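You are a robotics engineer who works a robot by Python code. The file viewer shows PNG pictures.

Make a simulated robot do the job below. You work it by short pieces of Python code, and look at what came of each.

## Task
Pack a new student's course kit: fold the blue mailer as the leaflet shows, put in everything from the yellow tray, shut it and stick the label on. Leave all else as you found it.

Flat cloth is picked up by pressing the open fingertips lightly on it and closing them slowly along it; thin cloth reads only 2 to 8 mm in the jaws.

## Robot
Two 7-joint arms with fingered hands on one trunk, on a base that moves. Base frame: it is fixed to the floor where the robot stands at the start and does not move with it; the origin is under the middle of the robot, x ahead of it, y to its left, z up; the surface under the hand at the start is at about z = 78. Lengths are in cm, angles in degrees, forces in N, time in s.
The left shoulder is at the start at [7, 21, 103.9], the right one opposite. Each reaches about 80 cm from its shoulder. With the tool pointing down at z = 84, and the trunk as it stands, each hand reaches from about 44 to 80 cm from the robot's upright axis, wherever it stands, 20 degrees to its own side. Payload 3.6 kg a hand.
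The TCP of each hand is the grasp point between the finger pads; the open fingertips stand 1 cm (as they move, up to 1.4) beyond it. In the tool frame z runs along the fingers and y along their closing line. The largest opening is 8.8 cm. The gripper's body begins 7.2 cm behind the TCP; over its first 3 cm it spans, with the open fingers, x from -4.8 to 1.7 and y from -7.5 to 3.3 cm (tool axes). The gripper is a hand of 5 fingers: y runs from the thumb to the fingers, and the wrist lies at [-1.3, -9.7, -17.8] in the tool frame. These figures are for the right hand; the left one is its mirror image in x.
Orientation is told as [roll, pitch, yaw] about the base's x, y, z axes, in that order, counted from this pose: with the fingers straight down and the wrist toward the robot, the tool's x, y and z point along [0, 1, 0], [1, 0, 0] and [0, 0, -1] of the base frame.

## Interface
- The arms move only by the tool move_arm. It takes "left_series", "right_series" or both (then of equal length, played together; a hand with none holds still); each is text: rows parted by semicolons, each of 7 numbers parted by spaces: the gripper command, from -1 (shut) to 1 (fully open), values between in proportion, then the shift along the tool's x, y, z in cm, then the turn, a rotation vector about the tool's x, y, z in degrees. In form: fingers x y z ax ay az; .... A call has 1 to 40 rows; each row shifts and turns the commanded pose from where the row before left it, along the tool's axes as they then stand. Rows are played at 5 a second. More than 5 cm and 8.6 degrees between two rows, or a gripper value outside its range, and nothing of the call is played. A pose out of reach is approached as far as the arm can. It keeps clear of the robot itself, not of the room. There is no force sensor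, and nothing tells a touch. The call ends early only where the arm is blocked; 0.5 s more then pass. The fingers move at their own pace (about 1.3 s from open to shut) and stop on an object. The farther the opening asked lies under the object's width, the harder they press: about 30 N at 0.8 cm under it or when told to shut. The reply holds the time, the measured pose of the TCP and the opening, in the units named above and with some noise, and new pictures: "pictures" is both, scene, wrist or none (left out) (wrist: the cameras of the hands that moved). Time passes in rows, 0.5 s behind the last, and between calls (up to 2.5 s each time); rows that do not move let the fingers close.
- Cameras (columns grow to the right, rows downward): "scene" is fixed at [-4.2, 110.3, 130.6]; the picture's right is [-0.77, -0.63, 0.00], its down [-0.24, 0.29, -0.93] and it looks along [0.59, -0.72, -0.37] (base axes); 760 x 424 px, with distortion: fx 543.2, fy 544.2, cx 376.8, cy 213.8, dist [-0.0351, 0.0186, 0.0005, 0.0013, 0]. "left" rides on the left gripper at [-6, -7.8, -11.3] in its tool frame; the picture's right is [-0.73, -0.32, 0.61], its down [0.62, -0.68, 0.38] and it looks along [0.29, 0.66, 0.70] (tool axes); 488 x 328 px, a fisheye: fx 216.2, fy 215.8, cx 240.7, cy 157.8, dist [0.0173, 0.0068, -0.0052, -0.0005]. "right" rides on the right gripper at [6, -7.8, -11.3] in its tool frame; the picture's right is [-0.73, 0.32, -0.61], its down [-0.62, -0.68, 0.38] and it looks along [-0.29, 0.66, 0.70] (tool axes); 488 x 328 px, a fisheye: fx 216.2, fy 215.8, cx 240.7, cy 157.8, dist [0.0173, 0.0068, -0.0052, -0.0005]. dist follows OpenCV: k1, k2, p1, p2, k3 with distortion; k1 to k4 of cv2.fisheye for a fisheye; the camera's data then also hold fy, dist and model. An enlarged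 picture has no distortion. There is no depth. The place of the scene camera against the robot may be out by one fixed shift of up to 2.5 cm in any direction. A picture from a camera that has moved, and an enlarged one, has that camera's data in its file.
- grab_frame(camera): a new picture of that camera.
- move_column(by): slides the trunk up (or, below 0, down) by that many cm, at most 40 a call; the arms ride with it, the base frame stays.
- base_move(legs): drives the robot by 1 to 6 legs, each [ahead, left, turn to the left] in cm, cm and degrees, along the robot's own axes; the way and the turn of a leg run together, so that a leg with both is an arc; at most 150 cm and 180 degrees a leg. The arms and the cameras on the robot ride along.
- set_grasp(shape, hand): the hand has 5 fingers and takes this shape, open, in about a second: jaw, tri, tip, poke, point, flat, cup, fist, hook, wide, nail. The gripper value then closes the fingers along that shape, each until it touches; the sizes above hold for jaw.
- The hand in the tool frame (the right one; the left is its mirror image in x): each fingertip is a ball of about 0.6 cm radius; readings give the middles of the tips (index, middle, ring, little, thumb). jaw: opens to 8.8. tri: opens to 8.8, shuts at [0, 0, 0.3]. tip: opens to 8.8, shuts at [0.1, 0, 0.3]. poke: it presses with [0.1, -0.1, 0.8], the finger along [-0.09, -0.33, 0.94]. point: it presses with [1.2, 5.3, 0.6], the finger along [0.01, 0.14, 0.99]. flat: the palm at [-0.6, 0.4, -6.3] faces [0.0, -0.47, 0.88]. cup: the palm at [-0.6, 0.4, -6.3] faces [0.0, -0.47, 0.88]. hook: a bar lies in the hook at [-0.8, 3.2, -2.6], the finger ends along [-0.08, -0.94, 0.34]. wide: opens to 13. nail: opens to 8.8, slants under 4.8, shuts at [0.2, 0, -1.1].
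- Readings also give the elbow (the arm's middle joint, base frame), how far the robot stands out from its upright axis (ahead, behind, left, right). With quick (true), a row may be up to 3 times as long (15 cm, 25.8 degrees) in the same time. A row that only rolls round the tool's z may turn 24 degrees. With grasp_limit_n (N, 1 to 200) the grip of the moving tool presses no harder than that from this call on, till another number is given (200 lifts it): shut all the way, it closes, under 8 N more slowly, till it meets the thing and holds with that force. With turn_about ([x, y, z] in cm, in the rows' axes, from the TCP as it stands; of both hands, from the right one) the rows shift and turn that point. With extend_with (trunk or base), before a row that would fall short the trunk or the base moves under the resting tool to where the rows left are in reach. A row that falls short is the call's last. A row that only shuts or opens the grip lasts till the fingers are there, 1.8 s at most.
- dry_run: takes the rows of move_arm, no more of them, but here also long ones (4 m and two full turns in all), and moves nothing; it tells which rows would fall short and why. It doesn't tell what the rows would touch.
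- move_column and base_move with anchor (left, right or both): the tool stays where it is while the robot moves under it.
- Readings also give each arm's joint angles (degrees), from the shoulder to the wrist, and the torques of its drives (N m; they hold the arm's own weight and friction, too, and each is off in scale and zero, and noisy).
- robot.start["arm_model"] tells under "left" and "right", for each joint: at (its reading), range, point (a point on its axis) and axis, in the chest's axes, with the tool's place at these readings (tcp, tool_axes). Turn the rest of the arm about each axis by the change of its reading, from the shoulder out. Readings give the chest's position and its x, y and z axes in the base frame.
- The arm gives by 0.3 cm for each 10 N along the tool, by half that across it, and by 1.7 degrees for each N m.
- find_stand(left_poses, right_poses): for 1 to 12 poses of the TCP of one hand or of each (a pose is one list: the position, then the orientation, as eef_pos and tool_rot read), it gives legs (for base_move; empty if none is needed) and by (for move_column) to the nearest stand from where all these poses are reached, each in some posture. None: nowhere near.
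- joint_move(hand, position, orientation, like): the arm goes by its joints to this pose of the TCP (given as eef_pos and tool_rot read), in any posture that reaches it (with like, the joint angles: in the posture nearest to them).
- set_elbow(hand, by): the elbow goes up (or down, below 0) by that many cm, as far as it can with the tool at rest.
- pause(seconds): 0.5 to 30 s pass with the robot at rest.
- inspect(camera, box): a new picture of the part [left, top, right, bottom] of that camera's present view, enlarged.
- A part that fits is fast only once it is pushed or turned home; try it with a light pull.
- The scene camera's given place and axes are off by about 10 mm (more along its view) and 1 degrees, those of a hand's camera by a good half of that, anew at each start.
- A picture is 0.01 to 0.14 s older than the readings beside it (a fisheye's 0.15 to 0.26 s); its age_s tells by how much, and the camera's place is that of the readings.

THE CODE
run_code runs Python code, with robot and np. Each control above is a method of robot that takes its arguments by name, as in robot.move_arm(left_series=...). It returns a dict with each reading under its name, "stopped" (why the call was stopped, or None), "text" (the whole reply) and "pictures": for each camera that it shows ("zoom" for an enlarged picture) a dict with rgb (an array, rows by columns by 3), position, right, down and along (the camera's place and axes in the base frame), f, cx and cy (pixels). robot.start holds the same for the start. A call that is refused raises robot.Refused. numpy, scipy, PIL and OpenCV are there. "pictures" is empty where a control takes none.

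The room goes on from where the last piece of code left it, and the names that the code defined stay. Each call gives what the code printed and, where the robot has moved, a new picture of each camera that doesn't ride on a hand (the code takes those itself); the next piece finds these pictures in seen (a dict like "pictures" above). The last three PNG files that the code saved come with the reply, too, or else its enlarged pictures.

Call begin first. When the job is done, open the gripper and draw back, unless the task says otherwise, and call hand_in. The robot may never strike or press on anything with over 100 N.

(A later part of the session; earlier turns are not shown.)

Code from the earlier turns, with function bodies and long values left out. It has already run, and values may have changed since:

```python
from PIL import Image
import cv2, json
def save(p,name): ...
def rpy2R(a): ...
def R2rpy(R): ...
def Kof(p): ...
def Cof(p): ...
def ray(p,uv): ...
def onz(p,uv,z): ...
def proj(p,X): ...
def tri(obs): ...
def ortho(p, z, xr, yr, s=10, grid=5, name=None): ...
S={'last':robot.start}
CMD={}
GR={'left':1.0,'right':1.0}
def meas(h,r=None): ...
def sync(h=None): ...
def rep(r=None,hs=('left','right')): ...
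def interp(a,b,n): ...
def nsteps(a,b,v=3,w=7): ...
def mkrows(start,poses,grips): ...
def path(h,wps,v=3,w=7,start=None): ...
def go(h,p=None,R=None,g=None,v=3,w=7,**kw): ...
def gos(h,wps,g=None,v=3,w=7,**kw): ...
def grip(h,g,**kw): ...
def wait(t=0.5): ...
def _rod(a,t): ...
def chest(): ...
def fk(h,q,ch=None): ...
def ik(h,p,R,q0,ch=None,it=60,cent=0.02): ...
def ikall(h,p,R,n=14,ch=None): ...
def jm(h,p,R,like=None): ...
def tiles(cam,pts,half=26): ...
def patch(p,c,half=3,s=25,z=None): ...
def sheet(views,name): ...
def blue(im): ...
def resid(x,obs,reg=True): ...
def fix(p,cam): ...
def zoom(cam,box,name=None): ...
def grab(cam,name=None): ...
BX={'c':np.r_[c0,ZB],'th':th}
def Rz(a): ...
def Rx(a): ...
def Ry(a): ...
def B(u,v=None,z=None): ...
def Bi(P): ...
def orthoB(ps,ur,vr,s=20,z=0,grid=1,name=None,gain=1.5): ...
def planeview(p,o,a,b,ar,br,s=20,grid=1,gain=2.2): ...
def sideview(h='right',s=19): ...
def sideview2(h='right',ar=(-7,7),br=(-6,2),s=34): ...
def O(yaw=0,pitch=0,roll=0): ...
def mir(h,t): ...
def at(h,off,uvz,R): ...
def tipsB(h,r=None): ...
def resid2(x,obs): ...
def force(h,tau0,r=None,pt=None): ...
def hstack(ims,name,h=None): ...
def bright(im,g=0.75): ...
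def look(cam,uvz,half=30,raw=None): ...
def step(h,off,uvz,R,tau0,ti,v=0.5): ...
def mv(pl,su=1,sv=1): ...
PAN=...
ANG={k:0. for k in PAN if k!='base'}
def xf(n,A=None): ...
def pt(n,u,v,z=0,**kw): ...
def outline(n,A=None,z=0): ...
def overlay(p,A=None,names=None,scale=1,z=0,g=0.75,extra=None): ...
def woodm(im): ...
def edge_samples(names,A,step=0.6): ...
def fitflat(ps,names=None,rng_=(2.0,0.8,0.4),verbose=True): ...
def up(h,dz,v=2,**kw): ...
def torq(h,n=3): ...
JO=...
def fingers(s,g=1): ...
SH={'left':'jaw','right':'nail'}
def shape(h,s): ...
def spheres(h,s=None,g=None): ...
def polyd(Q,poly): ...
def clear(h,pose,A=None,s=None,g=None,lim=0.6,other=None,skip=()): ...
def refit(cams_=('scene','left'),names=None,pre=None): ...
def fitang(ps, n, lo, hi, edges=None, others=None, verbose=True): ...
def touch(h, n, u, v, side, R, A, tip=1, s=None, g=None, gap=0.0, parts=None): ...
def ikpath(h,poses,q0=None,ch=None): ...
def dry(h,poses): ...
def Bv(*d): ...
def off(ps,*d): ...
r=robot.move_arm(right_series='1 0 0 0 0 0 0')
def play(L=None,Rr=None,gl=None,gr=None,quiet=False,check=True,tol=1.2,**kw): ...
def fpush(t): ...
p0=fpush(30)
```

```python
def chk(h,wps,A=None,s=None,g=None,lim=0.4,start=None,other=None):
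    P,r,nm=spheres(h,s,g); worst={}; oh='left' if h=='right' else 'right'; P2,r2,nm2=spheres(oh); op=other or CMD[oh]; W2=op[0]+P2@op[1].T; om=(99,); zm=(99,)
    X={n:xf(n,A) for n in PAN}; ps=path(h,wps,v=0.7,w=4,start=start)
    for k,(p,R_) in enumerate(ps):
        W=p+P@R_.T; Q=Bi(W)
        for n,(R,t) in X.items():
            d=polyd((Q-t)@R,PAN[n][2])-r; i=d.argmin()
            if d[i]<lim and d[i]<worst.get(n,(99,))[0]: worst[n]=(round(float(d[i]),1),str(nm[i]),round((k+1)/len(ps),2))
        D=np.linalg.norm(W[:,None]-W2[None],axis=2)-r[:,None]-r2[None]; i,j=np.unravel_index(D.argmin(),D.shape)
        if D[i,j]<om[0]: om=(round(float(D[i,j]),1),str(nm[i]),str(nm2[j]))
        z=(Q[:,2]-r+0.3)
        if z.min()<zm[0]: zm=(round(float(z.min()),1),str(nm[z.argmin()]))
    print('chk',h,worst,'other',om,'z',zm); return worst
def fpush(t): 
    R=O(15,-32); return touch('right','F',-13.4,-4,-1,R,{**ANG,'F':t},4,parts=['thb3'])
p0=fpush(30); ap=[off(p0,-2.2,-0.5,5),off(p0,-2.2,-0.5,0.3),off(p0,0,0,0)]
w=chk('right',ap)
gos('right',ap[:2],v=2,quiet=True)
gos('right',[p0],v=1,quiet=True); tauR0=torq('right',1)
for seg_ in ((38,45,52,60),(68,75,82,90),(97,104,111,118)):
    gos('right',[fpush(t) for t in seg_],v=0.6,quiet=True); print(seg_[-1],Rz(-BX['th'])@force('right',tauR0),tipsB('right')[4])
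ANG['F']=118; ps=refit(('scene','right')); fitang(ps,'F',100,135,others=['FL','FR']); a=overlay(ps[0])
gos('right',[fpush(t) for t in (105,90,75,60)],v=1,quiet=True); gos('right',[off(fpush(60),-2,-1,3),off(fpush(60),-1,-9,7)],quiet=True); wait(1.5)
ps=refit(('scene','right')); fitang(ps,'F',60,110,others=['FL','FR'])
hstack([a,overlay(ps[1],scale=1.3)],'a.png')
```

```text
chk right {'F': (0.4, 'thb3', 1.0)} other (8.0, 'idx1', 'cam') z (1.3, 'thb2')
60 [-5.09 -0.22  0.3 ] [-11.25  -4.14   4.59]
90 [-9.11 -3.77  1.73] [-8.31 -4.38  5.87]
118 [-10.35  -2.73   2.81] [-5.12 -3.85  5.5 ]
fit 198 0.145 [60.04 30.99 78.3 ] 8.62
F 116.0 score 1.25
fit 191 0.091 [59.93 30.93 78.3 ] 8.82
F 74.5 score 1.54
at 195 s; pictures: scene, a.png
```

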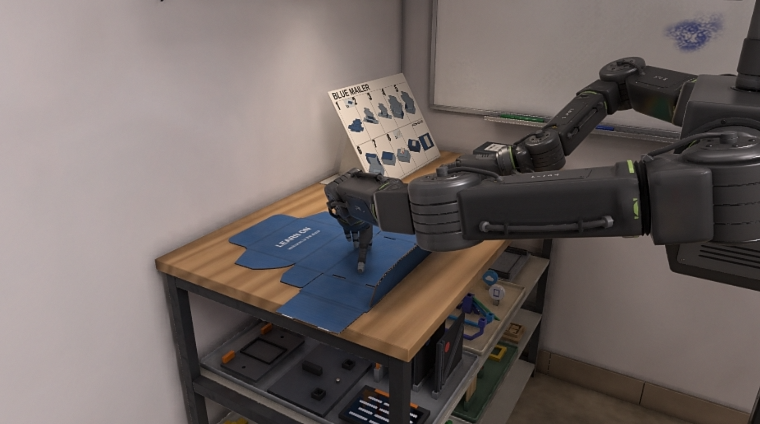

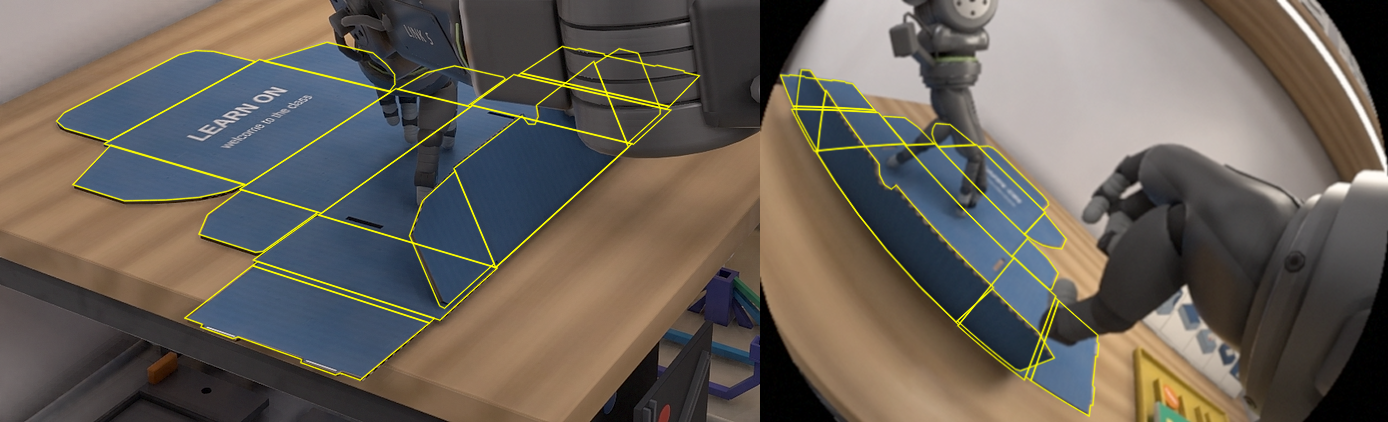

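```python
wait(10); ps=refit(('scene','right')); fitang(ps,'F',60,110,others=['FL','FR'])
grip('right',-0.3,quiet=True)
def fpush(t): 
    R=O(10,np.interp(t,[70,135],[-30,-25])); return touch('right','F',-13.4,-6,-1,R,{**ANG,'F':t},4,parts=['thb3'])
for t in (70,110,125,138): print(t,clear('right',fpush(t),{**ANG,'F':t}))
p0=fpush(70); ap=[off(p0,-2,-0.5,4),off(p0,-1.5,-0.5,0),p0]
w=chk('right',ap)
gos('right',ap[:2],v=2,quiet=True); tauR0=torq('right',1)
gos('right',[fpush(t) for t in range(70,139,4)],v=0.7,quiet=True); print(Rz(-BX['th'])@force('right',tauR0),tipsB('right')[4])
ANG['F']=135; ps=refit(('scene','right')); fitang(ps,'F',120,150,others=['FL','FR']); a=overlay(ps[0])
gos('right',[fpush(t) for t in (125,110,95,80,70)],v=1,quiet=True); gos('right',[off(fpush(70),-2,-1,3),off(fpush(70),-2,-8,7)],quiet=True); wait(1.5)
ANG['F']=90; ps=refit(('scene','right')); fitang(ps,'F',70,110,others=['FL','FR'])
hstack([a,overlay(ps[1],scale=1.3)],'a.png')
```

```text
fit 194 0.101 [59.92 30.94 78.3 ] 8.82
F 74.5 score 1.54
70 F/thb3:-0.0 | other 8.2 idx2-palm | zmin 4.4 thb2
110 F/thb3:0.0 | other 4.9 idx2-idx1 | zmin 5.0 thb2
125 F/thb3:0.0 | other 3.8 idx2-idx1 | zmin 4.5 thb2
138 F/thb3:0.0 | other 3.1 idx2-idx1 | zmin 3.7 thb2
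chk right {'F': (-0.0, 'mid2', 0.89)} other (8.2, 'idx2', 'palm') z (4.4, 'thb2')
[-10.87  -2.11   6.07] [-3.44 -5.99  4.44]
fit 224 0.093 [60.03 30.85 78.3 ] 9.0
F 133.5 score 1.31
fit 198 0.094 [59.98 30.99 78.3 ] 9.03
F 89.5 score 1.45
at 218 s; pictures: scene, a.png
```

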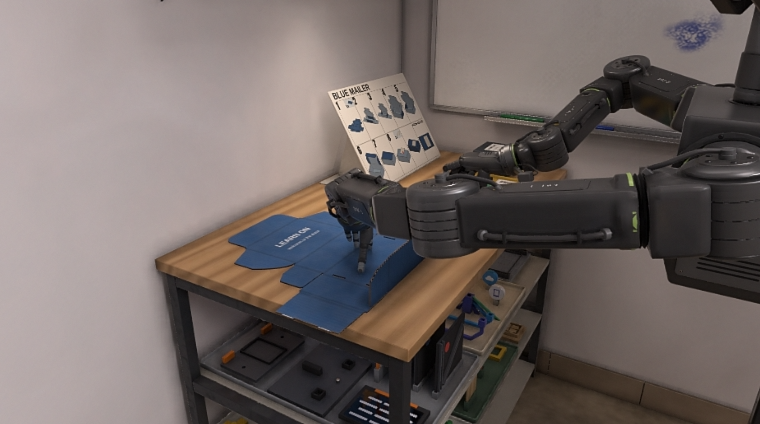

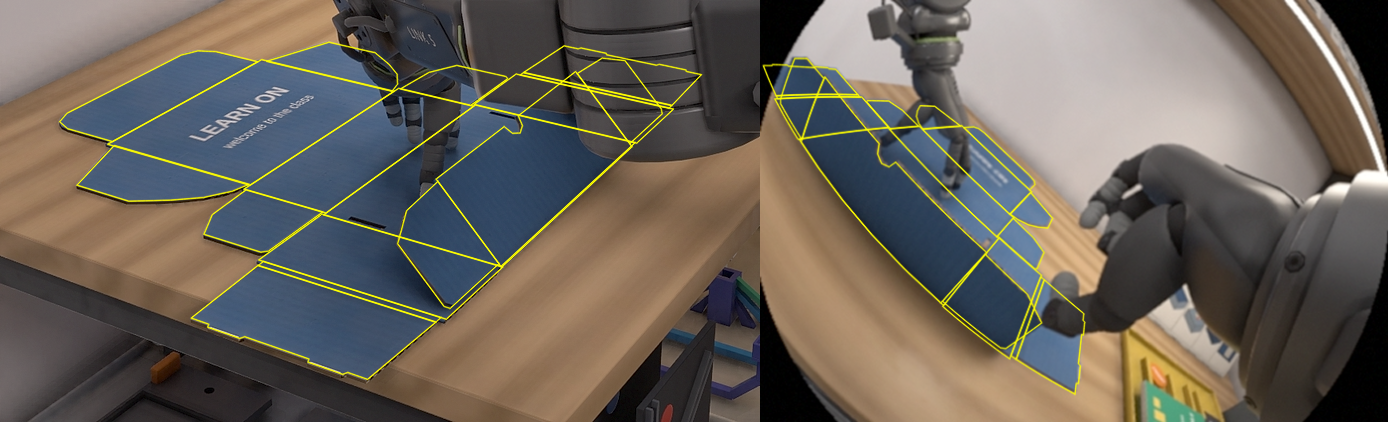

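```python
up('left',11); go('left',[52,55,100],[0,0,-15],quiet=True)
shape('right','jaw'); grip('right',-0.1,quiet=True)
RG=O(0)
ap=[(B(-7.15,-4,12),RG),(B(-7.15,-4,4.6),RG)]
chk('right',ap); gos('right',ap,v=2)
r=grip('right',-1,grasp_limit_n=20); r=wait(0.5); print(r['right_gripper_width'],r['right_fingertips'])
ps=refit(('scene','left'))
def carry(h,c_new,th_new,n=None,v=1.2,w=3.5):
    p,R=CMD[h]; loc=Bi(p); Rl=Rz(-BX['th'])@R; c0_,t0_=BX['c'].copy(),BX['th']; c_new=np.array([c_new[0],c_new[1],c0_[2]])
    n=n or int(max(np.linalg.norm(c_new-c0_)/v,abs(th_new-t0_)/w,1))+1; tr=[]
    for t in np.arange(1,n+1)/n:
        th_=t0_+(th_new-t0_)*t; tr.append((c0_+(c_new-c0_)*t+Rz(th_)@loc,Rz(th_)@Rl))
    play(**{('L' if h=='left' else 'Rr'):tr}); BX['c']=c_new; BX['th']=th_new
carry('right',[59,34],24)
ps=refit(('scene','left'),pre=(3,2,0.8,0.4))
hstack([overlay(ps[0]),overlay(ps[1],scale=1.3)],'a.png')
```

```text
chk right {} other (18.6, 'cam', 'cam') z (4.0, 'mid3')
R [53.42 25.86 82.78] [-0.2  0.2  9.4] w 3.97 err [-0.12 -0.06 -0.12] [-0.2  0.2  0.4] q [  99   24 -118  103   51  -61   94]
R [53.35 25.76 82.76] [-0.2  0.2  9.5] w 0.0 err [-0.19 -0.16 -0.14] [-0.2  0.2  0.5] q [  99   24 -118  103   51  -61   94]
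0.0 [[0.57, 0.26, 0.29], [-0.76, 0.23, 0.3], [-2.27, 0.16, -0.01], [-3.64, -0.04, -1.11], [0.1, -0.66, 0.16]]
fit 338 0.09 [60.24 30.45 78.3 ] 4.5
R [54.03 27.36 82.85] [-0.2  0.2 28.6] w 0.0 err [-0.17 -0.14 -0.05] [-0.3  0.1  0.1] q [  99   26 -118  100   54  -47   73]
fit 44 0.136 [61.07 33.54 78.3 ] 29.36
at 233 s; pictures: scene, a.png
```

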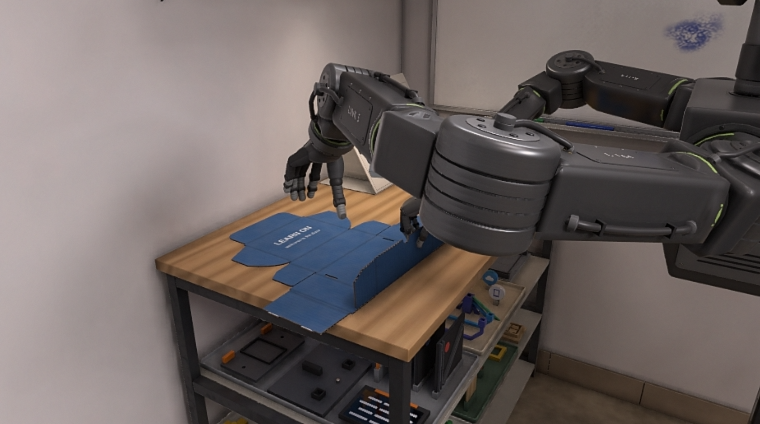

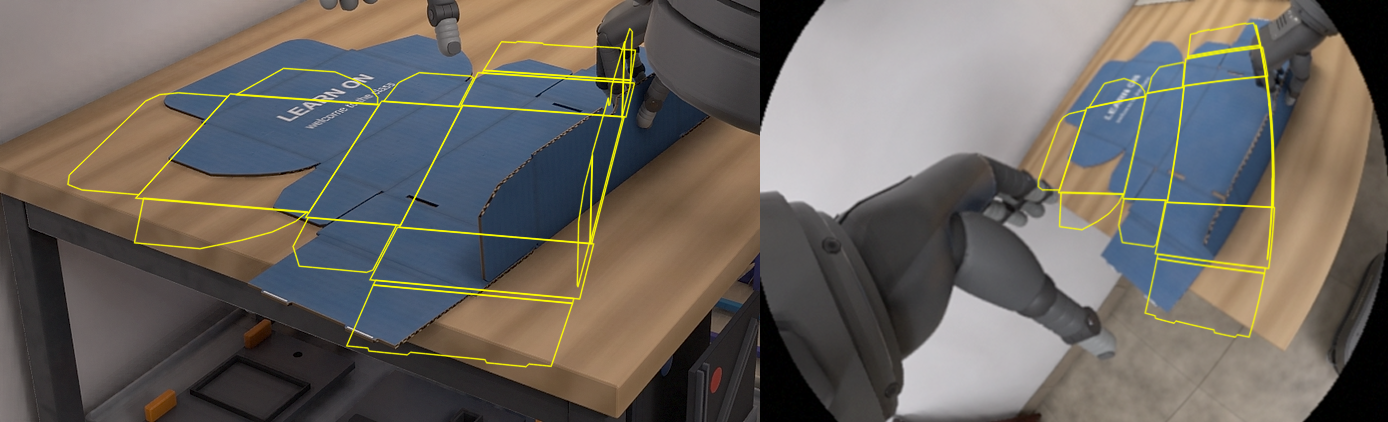

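```python
def coarse(ps,dx=5,dth=30):
    # blue inside all panels, wood not inside
    Q=[]
    for n in PAN:
        P=np.array(PAN[n][2],float); g=np.array([(a,b) for a in np.arange(P[:,0].min()+.3,P[:,0].max(),1.0) for b in np.arange(P[:,1].min()+.3,P[:,1].max(),1.0)])
        g=np.c_[g,np.full(len(g),-0.15)]; g=g[polyd(g,PAN[n][2])<-0.149]; R,t=xf(n); Q.append(g@R.T+t)
    Q=np.vstack(Q); ms=[cv2.GaussianBlur(blue(p['rgb'])-woodm(p['rgb'])*2,(0,0),2 if p.get('model')!='fisheye' else 1) for p in ps]
    def cost(x):
        W=Q@Rz(x[2]).T+[x[0],x[1],BX['c'][2]]; s_=0
        for p,m in zip(ps,ms):
            uv=proj(p,W).astype(np.float32); s_+=cv2.remap(m,uv[:,0:1],uv[:,1:2],cv2.INTER_LINEAR).sum()
        return -s_
    from scipy.optimize import minimize
    best=None
    for t in np.linspace(-dth,dth,5):
        x0=np.r_[BX['c'][:2],BX['th']+t]
        r=minimize(cost,x0,method='Nelder-Mead',options={'initial_simplex':x0+np.array([[0,0,0],[dx/2,0,0],[0,dx/2,0],[0,0,6]]),'xatol':0.05,'fatol':0.5})
        if best is None or r.fun<best.fun: best=r
    BX['c'][:2]=best.x[:2]; BX['th']=best.x[2]
def refit2(cams_=('scene','left'),names=None,dth=25):
    ps=[zoom('scene',[130,150,520,368]) if c=='scene' else grab(c) for c in cams_]
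    coarse(ps,dth=dth); return refit(cams_,names,pre=(1.2,0.6,0.4))
ps=refit2()
print(Bi(meas('right')[0]))
# square the right hand to the wall again
go('right',None,O(0),quiet=True)
ps=refit2(dth=5); print(Bi(meas('right')[0]))
fitang(ps,'F',75,105,others=['FL','FR'])
hstack([overlay(ps[0]),overlay(ps[1],scale=1.3)],'a.png')
```

```text
fit 329 0.082 [60.48 32.05 78.3 ] 4.56
[-6.8  -4.16  4.55]
fit 313 0.085 [61.06 31.48 78.3 ] -0.15
[-7.04 -4.06  4.42]
F 88.5 score 1.35
at 234 s; pictures: scene, a.png
```

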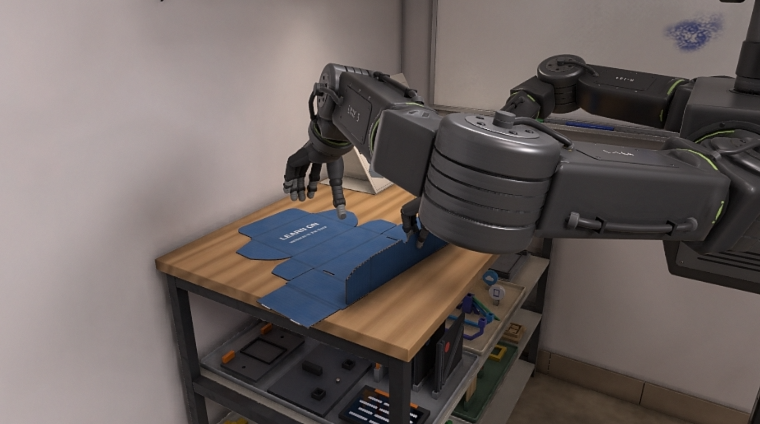

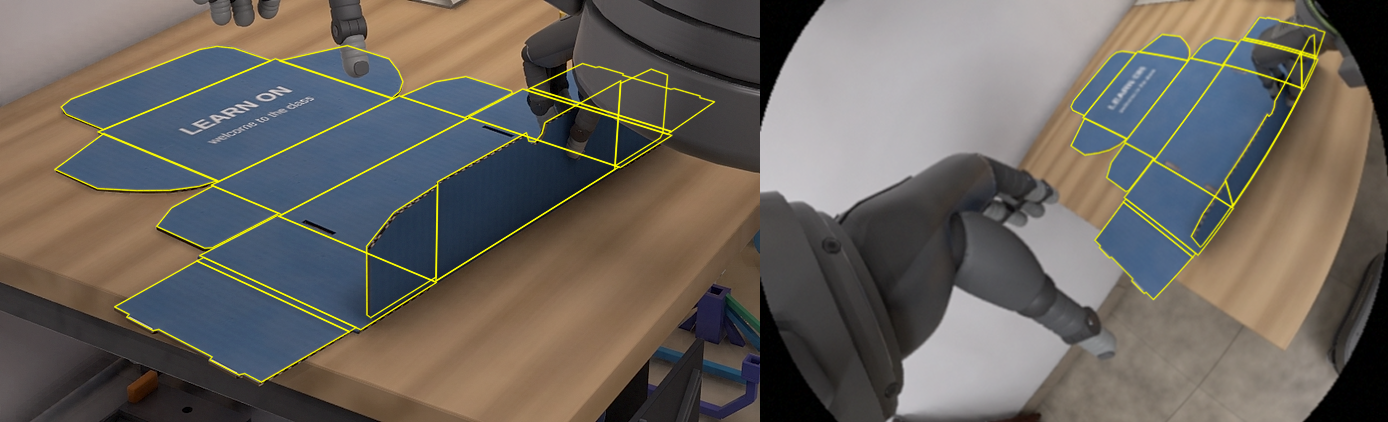

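```python
grip('right',-0.2,quiet=True); up('right',10)
def base(legs,**kw):
    r=robot.base_move(legs=legs,**kw); S['last']=r
    r=wait(0.7); sync(); print('base',r['robot x, y, heading'],r['chest position'],r['stopped']); return r
def column(by,**kw):
    r=robot.move_column(by=by,**kw); S['last']=r; r=wait(0.5); sync(); print('chest',r['chest position'])
base([[0,9,0]])
shape('right','tip'); shape('left','tip')
play(L=[CMD['left']],Rr=[CMD['right']],gl=-0.25,gr=-0.25,quiet=True)
ps=refit2(dth=5)
pR=(B(-7.15,-9,6.0),O(20)); pL=(B(-7.15,9,6.0),O(-20))
play(L=path('left',[off(pL,0,0,7)]),Rr=path('right',[off(pR,0,0,7)]))
chk('right',[pR]); chk('left',[pL])
play(L=path('left',[pL],v=1.5),Rr=path('right',[pR],v=1.5))
r=play(L=[pL],Rr=[pR],gl=-1,gr=-1,grasp_limit_n=10); r=wait(0.5)
print(r['left_gripper_width'],r['right_gripper_width'],tipsB('left')[[0,4]],tipsB('right')[[0,4]])
ps=refit(('scene','right'))
hstack([overlay(ps[0]),overlay(ps[1],scale=1.3)],'a.png')
```

```text
base [-2.85, 32.09, 8.2] [-2.53, 32.08, 110.21] None
fit 226 0.079 [61.06 31.43 78.3 ] -0.62
L [53.97 40.54 91.33] [ -0.1   0.  -20.4] w 3.52 err [-0.04  0.03  0.03] [-0.1  0.   0.2] q [  99   26 -104   96   69  -53   52]
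R [53.83 22.59 91.3 ] [ 0.   0.1 19. ] w 3.09 err [0.02 0.08 0.  ] [-0.   0.1 -0.4] q [ 107   50 -114  112   63  -54   62]
chk right {} other (8.3, 'cam', 'cam') z (5.4, 'idx3')
chk left {} other (8.3, 'cam', 'cam') z (5.4, 'idx3')
L [54.09 40.41 84.32] [  0.    0.  -20.4] w 3.52 err [ 0.08 -0.1   0.02] [0.  0.  0.2] q [  94   24 -109   94   61  -47   57]
R [53.88 22.45 84.29] [ 0.  0. 19.] w 3.09 err [ 0.07 -0.06 -0.01] [-0.  -0.  -0.4] q [ 101   48 -117  110   54  -49   68]
L [54.07 40.51 84.32] [ -0.1   0.  -20.3] w 0.15 err [0.06 0.   0.02] [-0.1  0.   0.3] q [  94   24 -110   93   61  -47   57]
R [53.87 22.44 84.26] [ 0.   0.1 18.9] w 0.08 err [ 0.06 -0.07 -0.04] [-0.   0.1 -0.5] q [ 101   48 -118  110   53  -49   68]
0.07 0.08 [[-6.86  8.85  5.74]
 [-7.89  9.21  5.81]] [[-7.03 -8.83  5.6 ]
 [-7.94 -9.28  5.7 ]]
fit 175 0.092 [61.05 31.35 78.3 ] -1.06
at 251 s; pictures: scene, a.png
```

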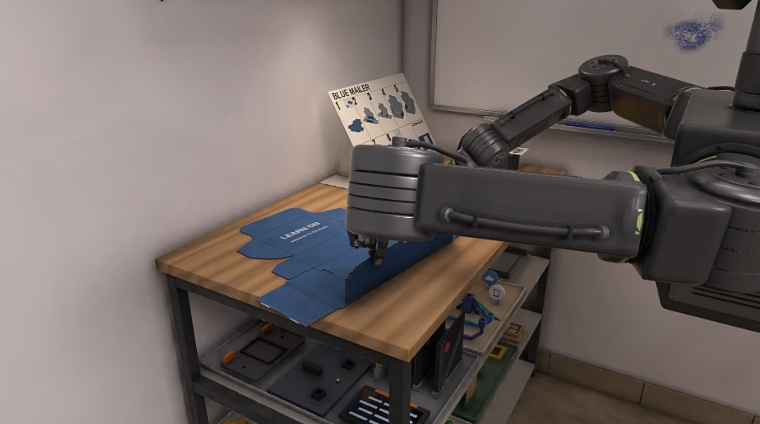

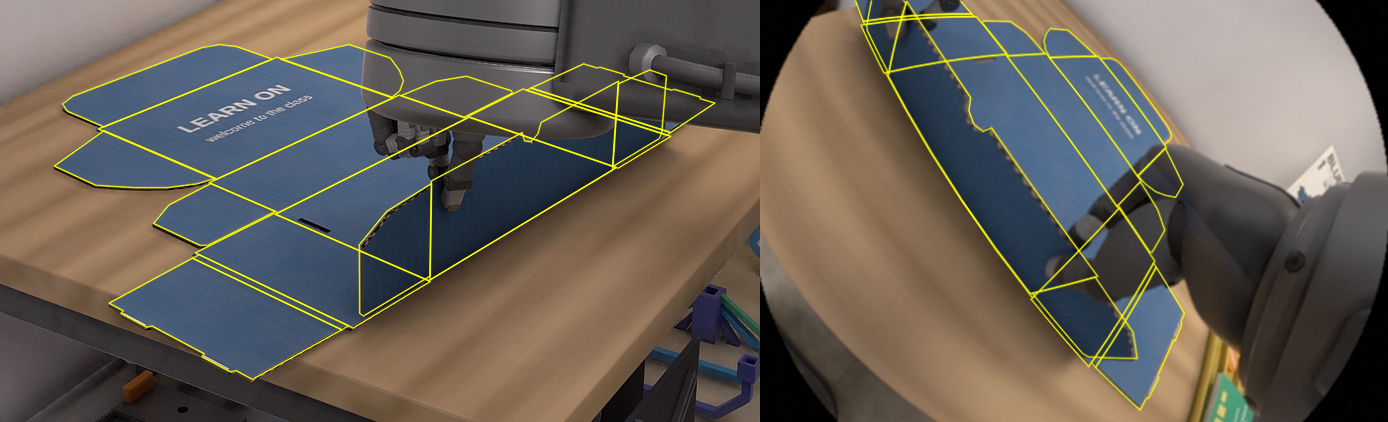

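```python
def carry2(c_new,th_new,v=1.2,w=3.0,dy=(0,0)):
    c0_,t0_=BX['c'].copy(),BX['th']; c_new=np.array([c_new[0],c_new[1],c0_[2]])
    n=int(max(np.linalg.norm(c_new-c0_)/v,abs(th_new-t0_)/w,1))+1; tr={}
    for h,d in zip(('left','right'),dy):
        p,R=CMD[h]; loc=Bi(p); Rl=Rz(-t0_)@R; tr[h]=[]
        for t in np.arange(1,n+1)/n:
            th_=t0_+(th_new-t0_)*t; tr[h].append((c0_+(c_new-c0_)*t+Rz(th_)@loc,Rz(th_+d*t)@Rl))
    play(L=tr['left'],Rr=tr['right']); BX['c']=c_new; BX['th']=th_new
carry2([58.5,40.7],50,dy=(-10,-10))
ps=refit2(('scene','right'),dth=5)
hstack([overlay(ps[0]),overlay(grab('left'),scale=1.3)],'a.png')
```

```text
L [46.96 41.14 84.12] [ 0.1 -0.2 20.3] w 0.21 err [ 0.01  0.16 -0.18] [ 0.2 -0.2 -0.1] q [ 103   17 -118  109   56  -75  115]
R [60.95 29.69 84.34] [ 0.  -0.3 60.3] w 0.07 err [0.12 0.17 0.04] [ 0.3 -0.1 -0.1] q [  92   33 -107   75  107  -39  -18]
fit 125 0.137 [58.65 40.58 78.3 ] 50.44
at 255 s; pictures: scene, a.png
```

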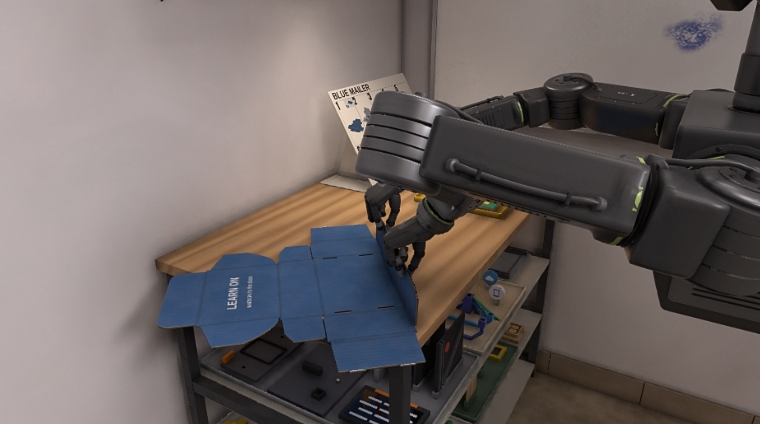

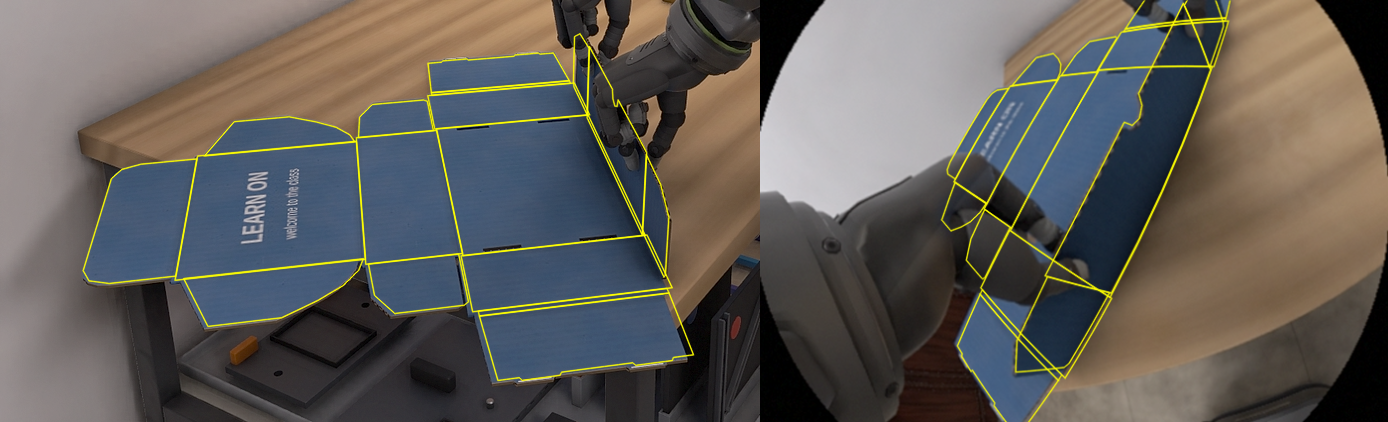

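```python
play(L=[CMD['left']],Rr=[CMD['right']],gl=-0.25,gr=-0.25,quiet=True,grasp_limit_n=200)
play(L=path('left',[off(CMD['left'],0,0,10)]),Rr=path('right',[off(CMD['right'],0,0,10)]),quiet=True)
go('left',[50,66,98],[0,0,-25],quiet=True)
ps=refit(('scene','left','right'),names=['base','SR','IR','PR','KR','WR','T'])
TC=np.array([38.44,51.49,78.]); TT=8.1
def Ti(W): return (np.array(W)-TC)@Rz(TT)
def tabled(h,pose,s=None,g=None):
    P,r,nm=spheres(h,s,g); Q=Ti(pose[0]+P@pose[1].T)
    d=np.linalg.norm(np.maximum(np.c_[-Q[:,0],Q[:,1],Q[:,2]],0),axis=1)-r
    return round(float(d.min()),1),str(nm[d.argmin()])
def RB(M): return Rz(BX['th'])@M@Rz(-BX['th'])
def kpush(t):
    R=RB(Ry(-(t-90)*(1 if t<90 else 0.3)))@O(-100,-45)
    return touch('left','K',13.4,9.2,-1,R,{**ANG,'K':t},0,'point',parts=['idx3'])
def hold(u,v,pitch,yaw=0,dz=0):
    R=O(yaw,pitch); return at('right',JO[1][2],[u,v,0.6+dz],R)
SH_=dict(SH); GR_=dict(GR); SH['left']='point'; SH['right']='jaw'; GR['right']=1
for u,pi in ((-2,0),(-1,0),(0,-10),(1,-15),(0,0)):
    print(u,pi,clear('right',hold(u,6.5,pi),{**ANG,'K':136},other=kpush(136),lim=1.0))
for t in (-3,10,25,45,70,90,115,136):
    print(t,clear('left',kpush(t),{**ANG,'K':t},other=hold(-1,6.5,0)),tabled('left',kpush(t)))
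SH.update(SH_); GR.update(GR_)
for t in (0,45,90,136):
    print(t,kpush(t)[0],R2rpy(kpush(t)[1]))
    for m,q,el in ikall('left',*kpush(t),n=8)[:2]: print('   ',round(m),q.round(),el.round())
for m,q,el in ikall('right',*hold(-1,6.5,0),n=6)[:2]: print('R  ',round(m),q.round(),el.round())
hstack([overlay(ps[0]),overlay(ps[1],scale=1.3)],'a.png')
```

```text
fit 186 0.141 [58.37 40.78 78.3 ] 49.63
-2 0 F/palm:0.5 F/thb1:0.8 T/wrist:-1.0 base/idx3:0.1 base/mid3:-0.0 base/ring3:0.3 | other 4.2 mid1-idx3 | zmin 0.3 mid3
-1 0 F/palm:0.8 F/thb1:-0.0 T/wrist:-2.0 base/idx3:0.1 base/mid3:-0.0 base/ring3:0.3 lid/idx1:0.9 lid/lit1:0.9 lid/mid1:0.7 lid/palm:0.7 lid/ring1:0.8 lid/wrist:0.3 | other 3.4 mid1-idx3 | zmin 0.3 mid3
0 -10 F/palm:-0.4 F/thb1:-0.3 base/idx2:0.9 base/idx3:0.1 base/mid3:-0.0 base/ring3:0.3 | other 3.1 mid1-idx3 | zmin -1.2 thb3
1 -15 F/palm:-0.9 F/thb1:-0.7 F/thb2:0.6 F/thb3:0.6 K/mid1:0.8 K/mid2:0.8 base/idx2:0.9 base/idx3:0.1 base/mid3:-0.0 base/ring3:0.3 base/thb2:0.6 base/thb3:0.6 lid/mid1:0.7 lid/mid2:0.8 | other 2.6 mid1-idx3 | zmin -2.1 thb3
0 0 F/thb1:-0.9 F/thb2:0.7 K/mid1:0.9 K/mid2:0.9 T/wrist:-2.9 WL/palm:1.0 base/idx3:0.1 base/mid3:-0.0 base/ring3:0.3 lid/idx1:0.2 lid/lit1:0.2 lid/lit2:0.9 lid/mid1:0.0 lid/mid2:0.8 lid/palm:-0.0 lid/ring1:0.1 lid/wrist:-0.5 | other 2.6 mid1-idx3 | zmin 0.3 mid3
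-3 K/idx2:0.2 K/idx3:0.0 KL/idx2:0.3 KL/idx3:0.3 KL/thb2:0.6 KL/thb3:0.4 WL/idx2:0.4 WL/idx3:0.4 lid/idx2:0.3 lid/idx3:0.3 | other 13.1 thb2-idx3 | zmin -12.2 wrist (1.7, 'idx3')
10 K/idx2:0.2 K/idx3:0.0 KL/idx2:0.3 KL/idx3:0.3 KL/thb2:0.6 KL/thb3:0.4 WL/idx2:0.4 WL/idx3:0.4 lid/idx2:0.3 lid/idx3:0.3 | other 13.0 idx3-mid2 | zmin -10.2 wrist (1.8, 'idx3')
25 K/idx2:0.2 K/idx3:0.0 KL/idx2:0.3 KL/idx3:0.3 KL/thb2:0.6 KL/thb3:0.4 WL/idx2:0.4 WL/idx3:0.4 lid/idx2:0.3 lid/idx3:0.3 | other 12.6 idx3-mid2 | zmin -7.6 wrist (2.4, 'idx3')
45 K/idx2:0.2 K/idx3:0.0 KL/idx2:0.3 KL/idx3:0.3 KL/thb2:0.6 KL/thb3:0.4 WL/idx2:0.4 WL/idx3:0.4 lid/idx2:0.3 lid/idx3:0.3 | other 11.7 idx3-mid2 | zmin -3.8 wrist (3.7, 'idx3')
70 K/idx2:0.2 K/idx3:-0.0 KL/idx2:0.3 KL/idx3:0.3 KL/thb2:0.6 KL/thb3:0.4 WL/idx2:0.4 WL/idx3:0.4 lid/idx2:0.3 lid/idx3:0.3 | other 9.7 idx3-mid1 | zmin 0.8 wrist (4.8, 'thb2')
90 K/idx2:0.2 K/idx3:0.0 KL/idx2:0.3 KL/idx3:0.3 KL/thb2:0.6 KL/thb3:0.4 WL/idx2:0.4 WL/idx3:0.4 lid/idx2:0.3 lid/idx3:0.3 | other 7.8 idx3-mid1 | zmin 3.5 cam (4.8, 'thb2')
115 K/idx2:0.3 K/idx3:0.0 KL/idx2:0.4 KL/idx3:0.4 KL/thb1:0.5 KL/thb2:0.1 KL/thb3:0.1 WL/idx2:0.6 WL/idx3:0.6 lid/idx2:0.5 lid/idx3:0.5 | other 5.3 idx3-mid1 | zmin 3.0 cam (4.0, 'thb2')
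136 K/idx2:0.4 K/idx3:0.0 KL/idx2:0.5 KL/idx3:0.5 KL/thb1:-0.0 KL/thb2:-0.4 KL/thb3:-0.4 lid/idx3:0.5 | other 3.4 idx3-mid1 | zmin 1.7 cam (2.9, 'thb2')
0 [54.99 56.34 75.52] [-97.11  -7.05   5.07]
45 [55.71 57.2  78.07] [-59.32 -35.93  -9.68]
    12 [ 37.  21. -14.  40. 122. -69. -61.] [20. 66. 88.]
    11 [ 37.  20. -12.  40. 121. -70. -61.] [20. 66. 88.]
90 [55.06 56.43 80.67] [  0.   -45.   -50.37]
    46 [ 57.  49. -81.  73.   2.  35.  63.] [17. 77. 98.]
    46 [ 60.  50. -85.  73.   7.  35.  60.] [18. 78. 99.]
136 [52.54 53.47 79.85] [ 18.16 -41.1  -62.83]
    49 [ 66.  53. -98.  87.  29.  24.  26.] [ 17.  79. 101.]
    36 [ 20.  31. -19.  87. 102. -45. -82.] [11. 70. 85.]
R   38 [  86.   24. -108.   98. -125.   43. -130.] [ 37.   6. 107.]
R   30 [ 76.  26. -95.  98.  52. -51.  42.] [ 36.   5. 102.]
at 262 s; pictures: scene, a.png
```

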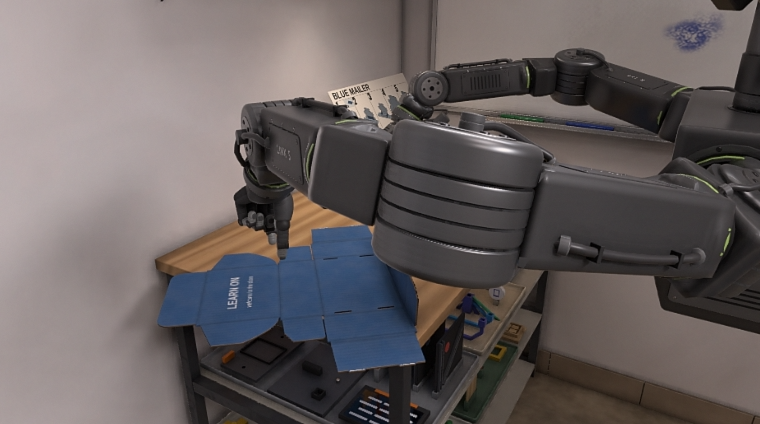

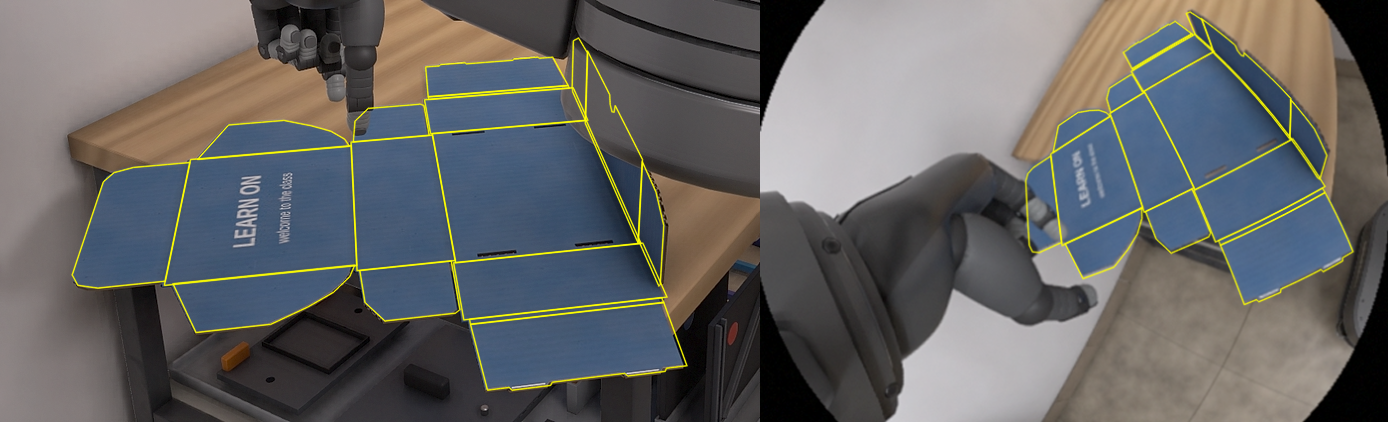

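```python
def kpush(t):
    R=RB(Ry(-(t-90)*(1 if t<90 else 0.6)))@O(-100,-40)
    return touch('left','K',13.4,9.2,-1,R,{**ANG,'K':t},0,'point',parts=['idx3'])
cp,cA=chest()
ts=[90,80,70,60,50,40,30,20,10,0,-10]
for dz in (-8,-14,-20):
    ch=(cp+[0,0,dz],cA)
    o=ikpath('left',[kpush(t) for t in ts],[57,49,-81,73,2,35,63],ch)
    o2=ikpath('left',[kpush(t) for t in (100,110,120,130,138)],o[0][2],ch)
    print(dz,[(t,round(e,1),round(m)) for t,(e,m,q) in zip(ts,o)][::2],o[-1][2].round(),fk('left',o[-1][2],ch)[2][3],'end',o2[-1][2].round(),round(o2[-1][0],1))
    print('  R',[(round(m),q.round()) for m,q,el in ikall('right',*hold(-2,6.5,0),n=4,ch=ch)[:3]])
Image.new('RGB',(8,8)).save('a.png')
```

```text
-8 [(90, np.float64(0.0), 54), (70, np.float64(0.0), 42), (50, np.float64(0.0), 31), (30, np.float64(0.0), 22), (10, np.float64(0.0), 17), (-10, np.float64(0.0), 16)] [ 54.  35. -88.  45.  28.  65. 141.] [20.84 71.87 85.94] end [ 77.  61. -95. 105. -29.   5.  78.] 0.0
  R [(33, array([  96.,   28., -106.,  105., -115.,   48., -133.])), (26, array([ 88.,  29., -96., 105.,  62., -55.,  43.])), (22, array([ 83.,  29., -89., 105.,  60., -59.,  40.]))]
-14 [(90, np.float64(0.0), 51), (70, np.float64(0.0), 44), (50, np.float64(0.0), 35), (30, np.float64(0.0), 29), (10, np.float64(0.0), 25), (-10, np.float64(0.0), 24)] [ 62.  44. -94.  62.  35.  57. 139.] [19.83 75.68 84.24] end [  94.   62. -107.  108.  -40.    6.   98.] 0.0
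  R [(30, array([ 103.,   28., -103.,  105., -105.,   51., -136.])), (25, array([ 98.,  29., -96., 105.,  72., -56.,  42.])), (22, array([ 95.,  29., -93., 105.,  71., -59.,  41.]))]
-20 [(90, np.float64(0.0), 47), (70, np.float64(0.0), 44), (50, np.float64(0.0), 37), (30, np.float64(0.0), 33), (10, np.float64(0.0), 30), (-10, np.float64(0.0), 30)] [ 72.  50. -99.  72.  39.  51. 140.] [19.01 77.9  82.18] end [ 107.   62. -111.  109.  -51.    9.  116.] 0.0
  R [(26, array([ 110.,   28., -100.,  103.,  -96.,   55., -141.])), (24, array([107.,  29., -97., 103.,  82., -57.,  39.])), (22, array([105.,  29., -95., 103.,  81., -59.,  39.]))]
at 262 s; pictures: a.png
```

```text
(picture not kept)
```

```python
up('right',10); up('left',10); column(-10)
shape('right','jaw')
h0=hold(-2,6.5,0)
ap=[off(h0,0,0,9),off(h0,0,0,1.0)]; chk('right',ap)
gos('right',ap,v=2); tauR0=torq('right',1)
for dz in (0,-0.4,-0.7):
    gos('right',[off(h0,0,0,dz)],v=0.5,quiet=True); print(dz,force('right',tauR0),tipsB('right')[:,2],tipsB('right')[1])
pl=grab('left'); pr=grab('right')
a=ortho(pl,0,(-20,130),(20,170),3,grid=10)
hstack([a,bright(pl['rgb']),overlay(pr)],'a.png',380)
```

```text
chest [-2.37, 32.0, 99.79]
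chk right {} other (20.9, 'mid1', 'idx3') z (1.3, 'mid3')
R [48.28 40.21 80.37] [-0.3  0.  49.7] w 8.24 err [ 0.08 -0.03  0.17] [-0.2 -0.2  0.1] q [ 112   24 -119  106   74  -38   52]
0 [-0.28 -0.    1.92] [0.6  0.62 0.96 2.56 0.87] [-1.95  6.46  0.62]
-0.4 [-0.77  0.38  7.55] [0.58 0.61 0.96 2.55 0.76] [-2.05  6.47  0.61]
-0.7 [-0.67  0.47 11.39] [0.58 0.83 0.96 2.56 0.69] [-1.98  6.52  0.83]
at 275 s; pictures: scene, a.png
```

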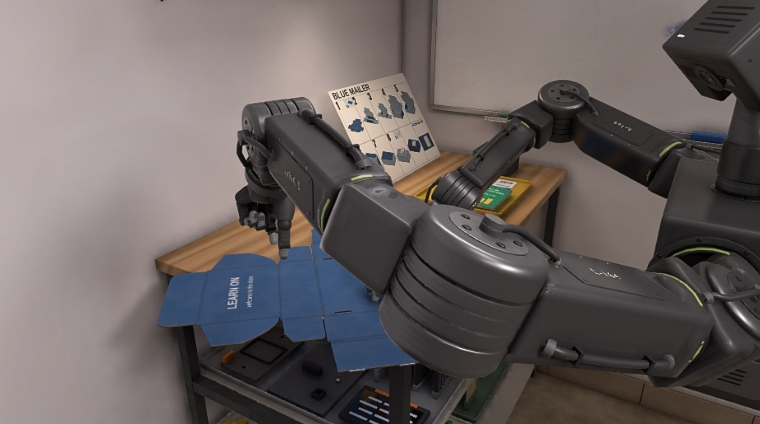

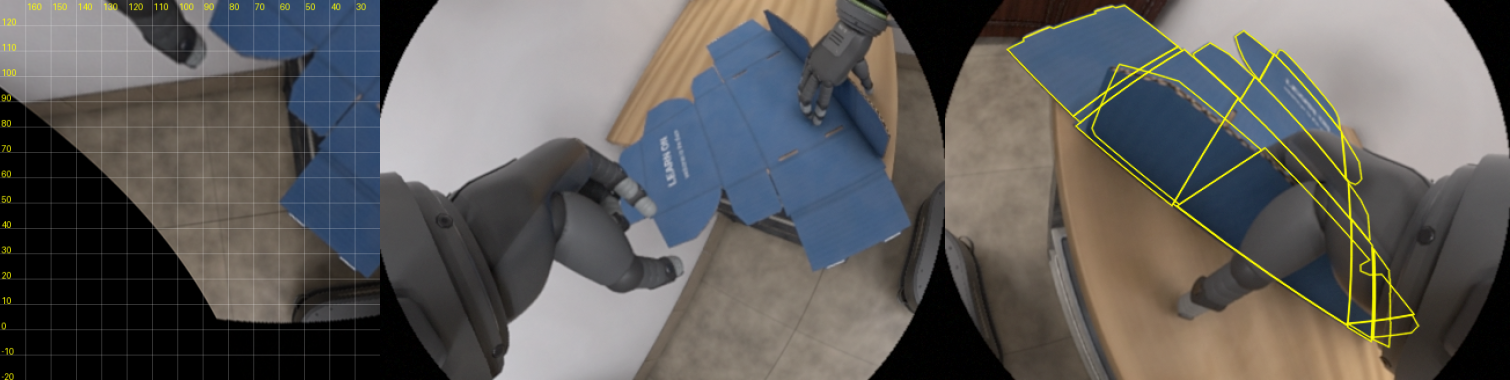

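```python
gos('right',[off(h0,0,0,-1.3)],v=0.5,quiet=True); print(force('right',tauR0),tipsB('right')[:,2])
shape('left','point')
def kpush(t):
    R=RB(Ry(-(t-90)*(1 if t<90 else 0.6)))@O(np.interp(t,[90,135],[-100,-110]),-40)
    return touch('left','K',13.4,9.2,-1,R,{**ANG,'K':t},0,'point',parts=['idx3'])
k0=kpush(-3)
Pf=np.array([46,74,96.]); Rf=kpush(60)[1]
q,e,m,pts=ik('left',Pf,Rf,[65,50,-90,80,20,45,90]); print(q.round(),e,m,pts[3])
jm('left',Pf,Rf,q)
ap=[off(k0,0,14,8),off(k0,0,12,-1.5),off(k0,0,0,-1.0)]
chk('left',ap); print(dry('left',ap+[kpush(t) for t in (0,30,60,90,115,138)]))
```

```text
[ 0.57  0.36 20.33] [0.6  0.6  0.99 2.58 0.56]
[ 92.  73. -92.  70.  -7.  67. 123.] 4.086285556789655e-14 14.322564618059332 [ 8.91 83.27 99.88]
L [45.91 73.86 96.02] [-39.1 -38.7 -25. ] w 8.04 err [-0.09 -0.14  0.02] [-0.1 -0.1  0. ] q [ 94  74 -93  71  -6  66 123]
chk left {} other (14.0, 'idx3', 'mid2') z (-13.7, 'wrist')
every row is in reach
left fingertips at the last pose, as now bent (base frame): [[53.3, 49.1, 82.9], [51.0, 56.3, 85.0], [51.7, 57.1, 85.9], [52.3, 57.6, 86.5], [51.3, 51.9, 83.4]]
at 279 s; pictures: scene
```

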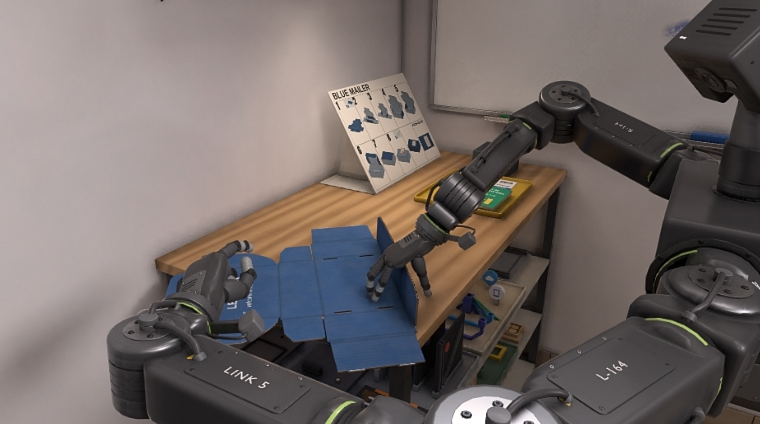

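```python
gos('left',ap[:2],v=2.5,w=6); gos('left',ap[2:],v=1.5); tauL0=torq('left',1)
print(tipsB('left')[0])
a=overlay(zoom('scene',[130,150,520,368]),names=[])
for seg_ in ((-3,3,9,15),(21,27,33,39,45)):
    gos('left',[kpush(t) for t in seg_],v=0.6,w=3,quiet=True); print(seg_[-1],tipsB('left')[0],S['last']['left_fingertips'][0],force('right',tauR0))
ANG['K']=45
hstack([a,overlay(zoom('scene',[130,130,520,348]))],'a.png',360)
```

```text
L [45.69 64.41 73.88] [-98.6  -5.6   0.2] w 8.04 err [-0.05 -0.05  0.06] [ 0.2  0.1 -0.1] q [ 57  55 -99  62  34  70 130]
L [54.8  56.76 74.35] [-98.6  -5.6   0.2] w 8.04 err [-0.08  0.07  0.03] [ 0.2  0.1 -0.1] q [ 60  38 -97  48  34  64 134]
[13.36  9.33 -2.26]
15 [13.39  9.33  0.38] [-1.07, 5.05, 0.03] [-0.91  0.32 21.44]
45 [12.28  9.2   3.72] [-1.26, 5.24, 0.02] [-0.69 -0.44 21.99]
at 291 s; pictures: scene, a.png
```

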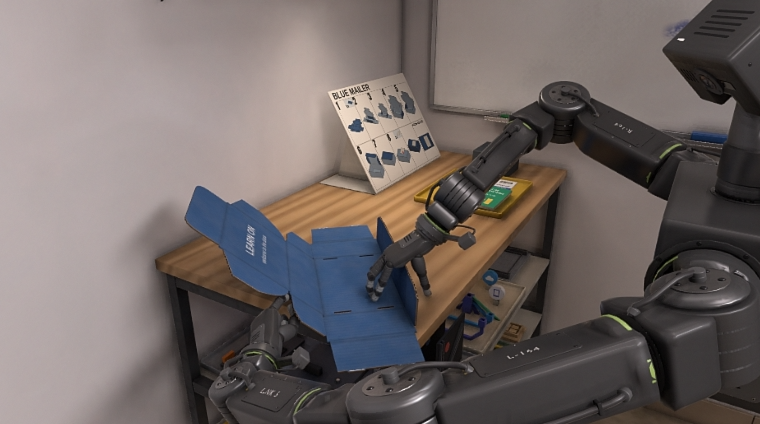

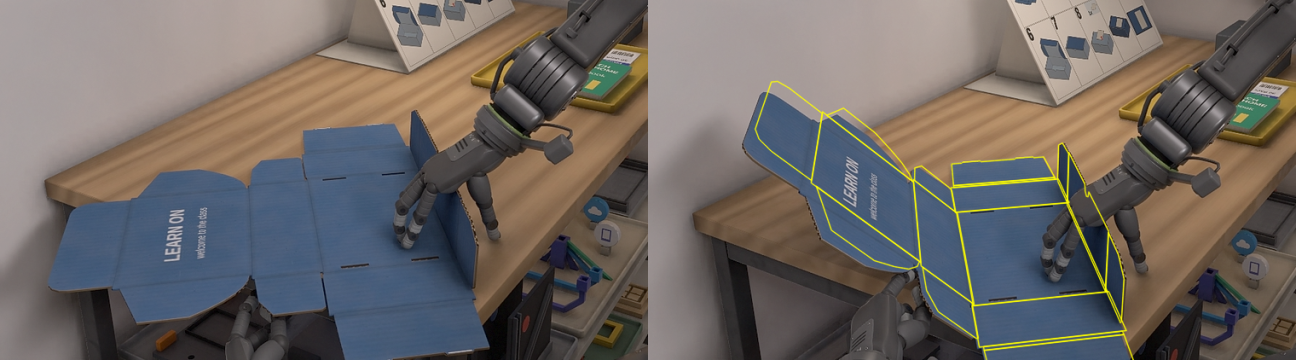

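```python
def sview(box=(170,90,560,308)): return zoom('scene',box)
ims=[]
for seg_ in (range(50,91,5),range(95,116,5)):
    gos('left',[kpush(t) for t in seg_],v=0.7,w=4,quiet=True); t=seg_[-1]; print(t,tipsB('left')[0],S['last']['left_fingertips'][0],force('right',tauR0),tipsB('right')[1])
    ANG['K']=t; z=sview(); fitang([z],'K',t-15,t+8,others=['KL','KR']); ims.append(overlay(z))
rep()
hstack(ims,'a.png',380)
```

```text
90 [8.1  9.13 6.06] [-1.2, 5.32, -0.01] [-0.59 -0.29 21.63] [-1.85  6.49  0.57]
K 83.0 score 1.46
115 [5.33 9.1  6.09] [-1.17, 5.41, 0.02] [-0.32 -0.24 22.09] [-1.86  6.49  0.6 ]
K 112.0 score 1.5
L [54.06 55.44 81.6 ] [ 17.8 -35.  -66.6] w 0.01 err [0.05 0.09 0.15] [-0.3 -0.3  0.2] q [  87   57 -102   92  -10   24   76]
R [48.26 40.28 78.98] [-0.6 -2.5 49.8] w 8.68 err [0.06 0.04 1.08] [ 1.5 -2.1  0.2] q [ 110   25 -120  106   68  -36   55]
at 297 s; pictures: scene, a.png
```

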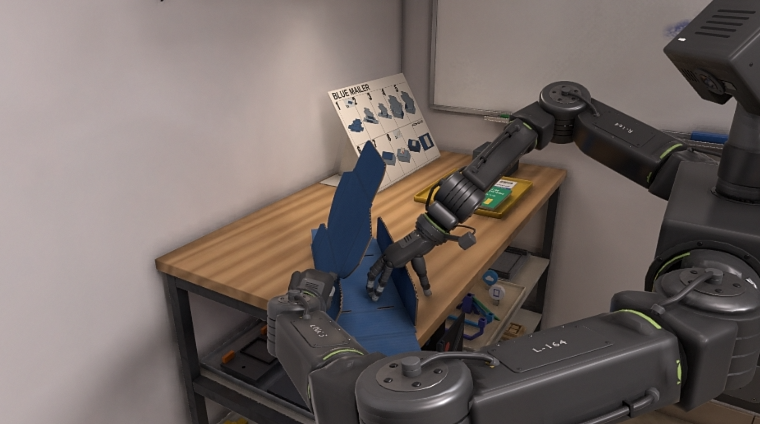

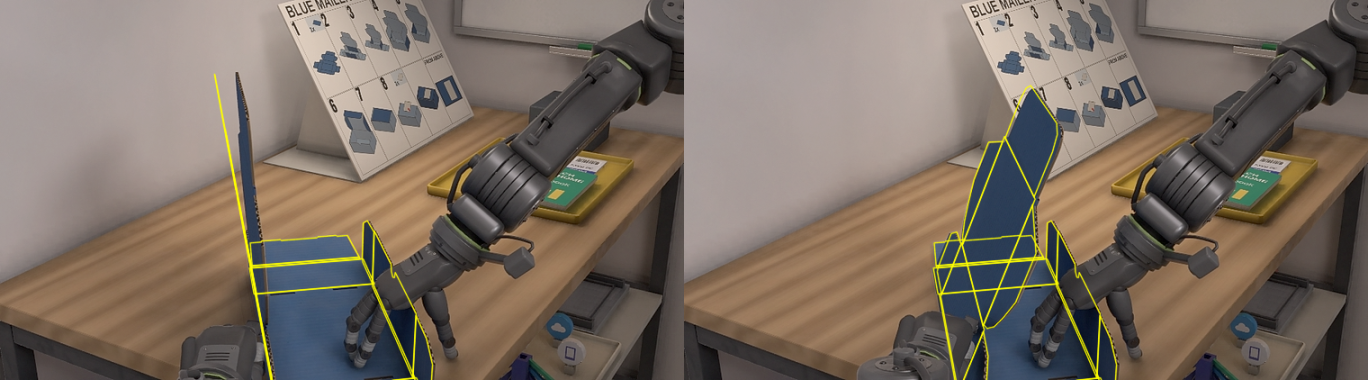

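```python
ims=[]
gos('left',[kpush(t) for t in range(118,138,3)],v=0.6,w=4,quiet=True); t=136; print(tipsB('left')[0],force('right',tauR0),tipsB('right')[1])
ANG['K']=t; z=sview((230,140,520,340)); fitang([z],'K',t-15,t+8,others=['KL','KR']); ims.append(overlay(z))
gos('left',[kpush(t) for t in range(130,69,-6)],v=0.8,w=5,quiet=True); wait(1.5)
z=sview(); fitang([z],'K',70,105,others=['KL','KR','lid','WL','WR','T']); ims.append(overlay(z))
hstack(ims,'a.png',380)
```

```text
[3.36 9.12 4.82] [-0.35  0.43 21.48] [-1.86  6.5   0.57]
K 131.5 score 1.55
K 87.5 score 2.51
at 303 s; pictures: scene, a.png
```

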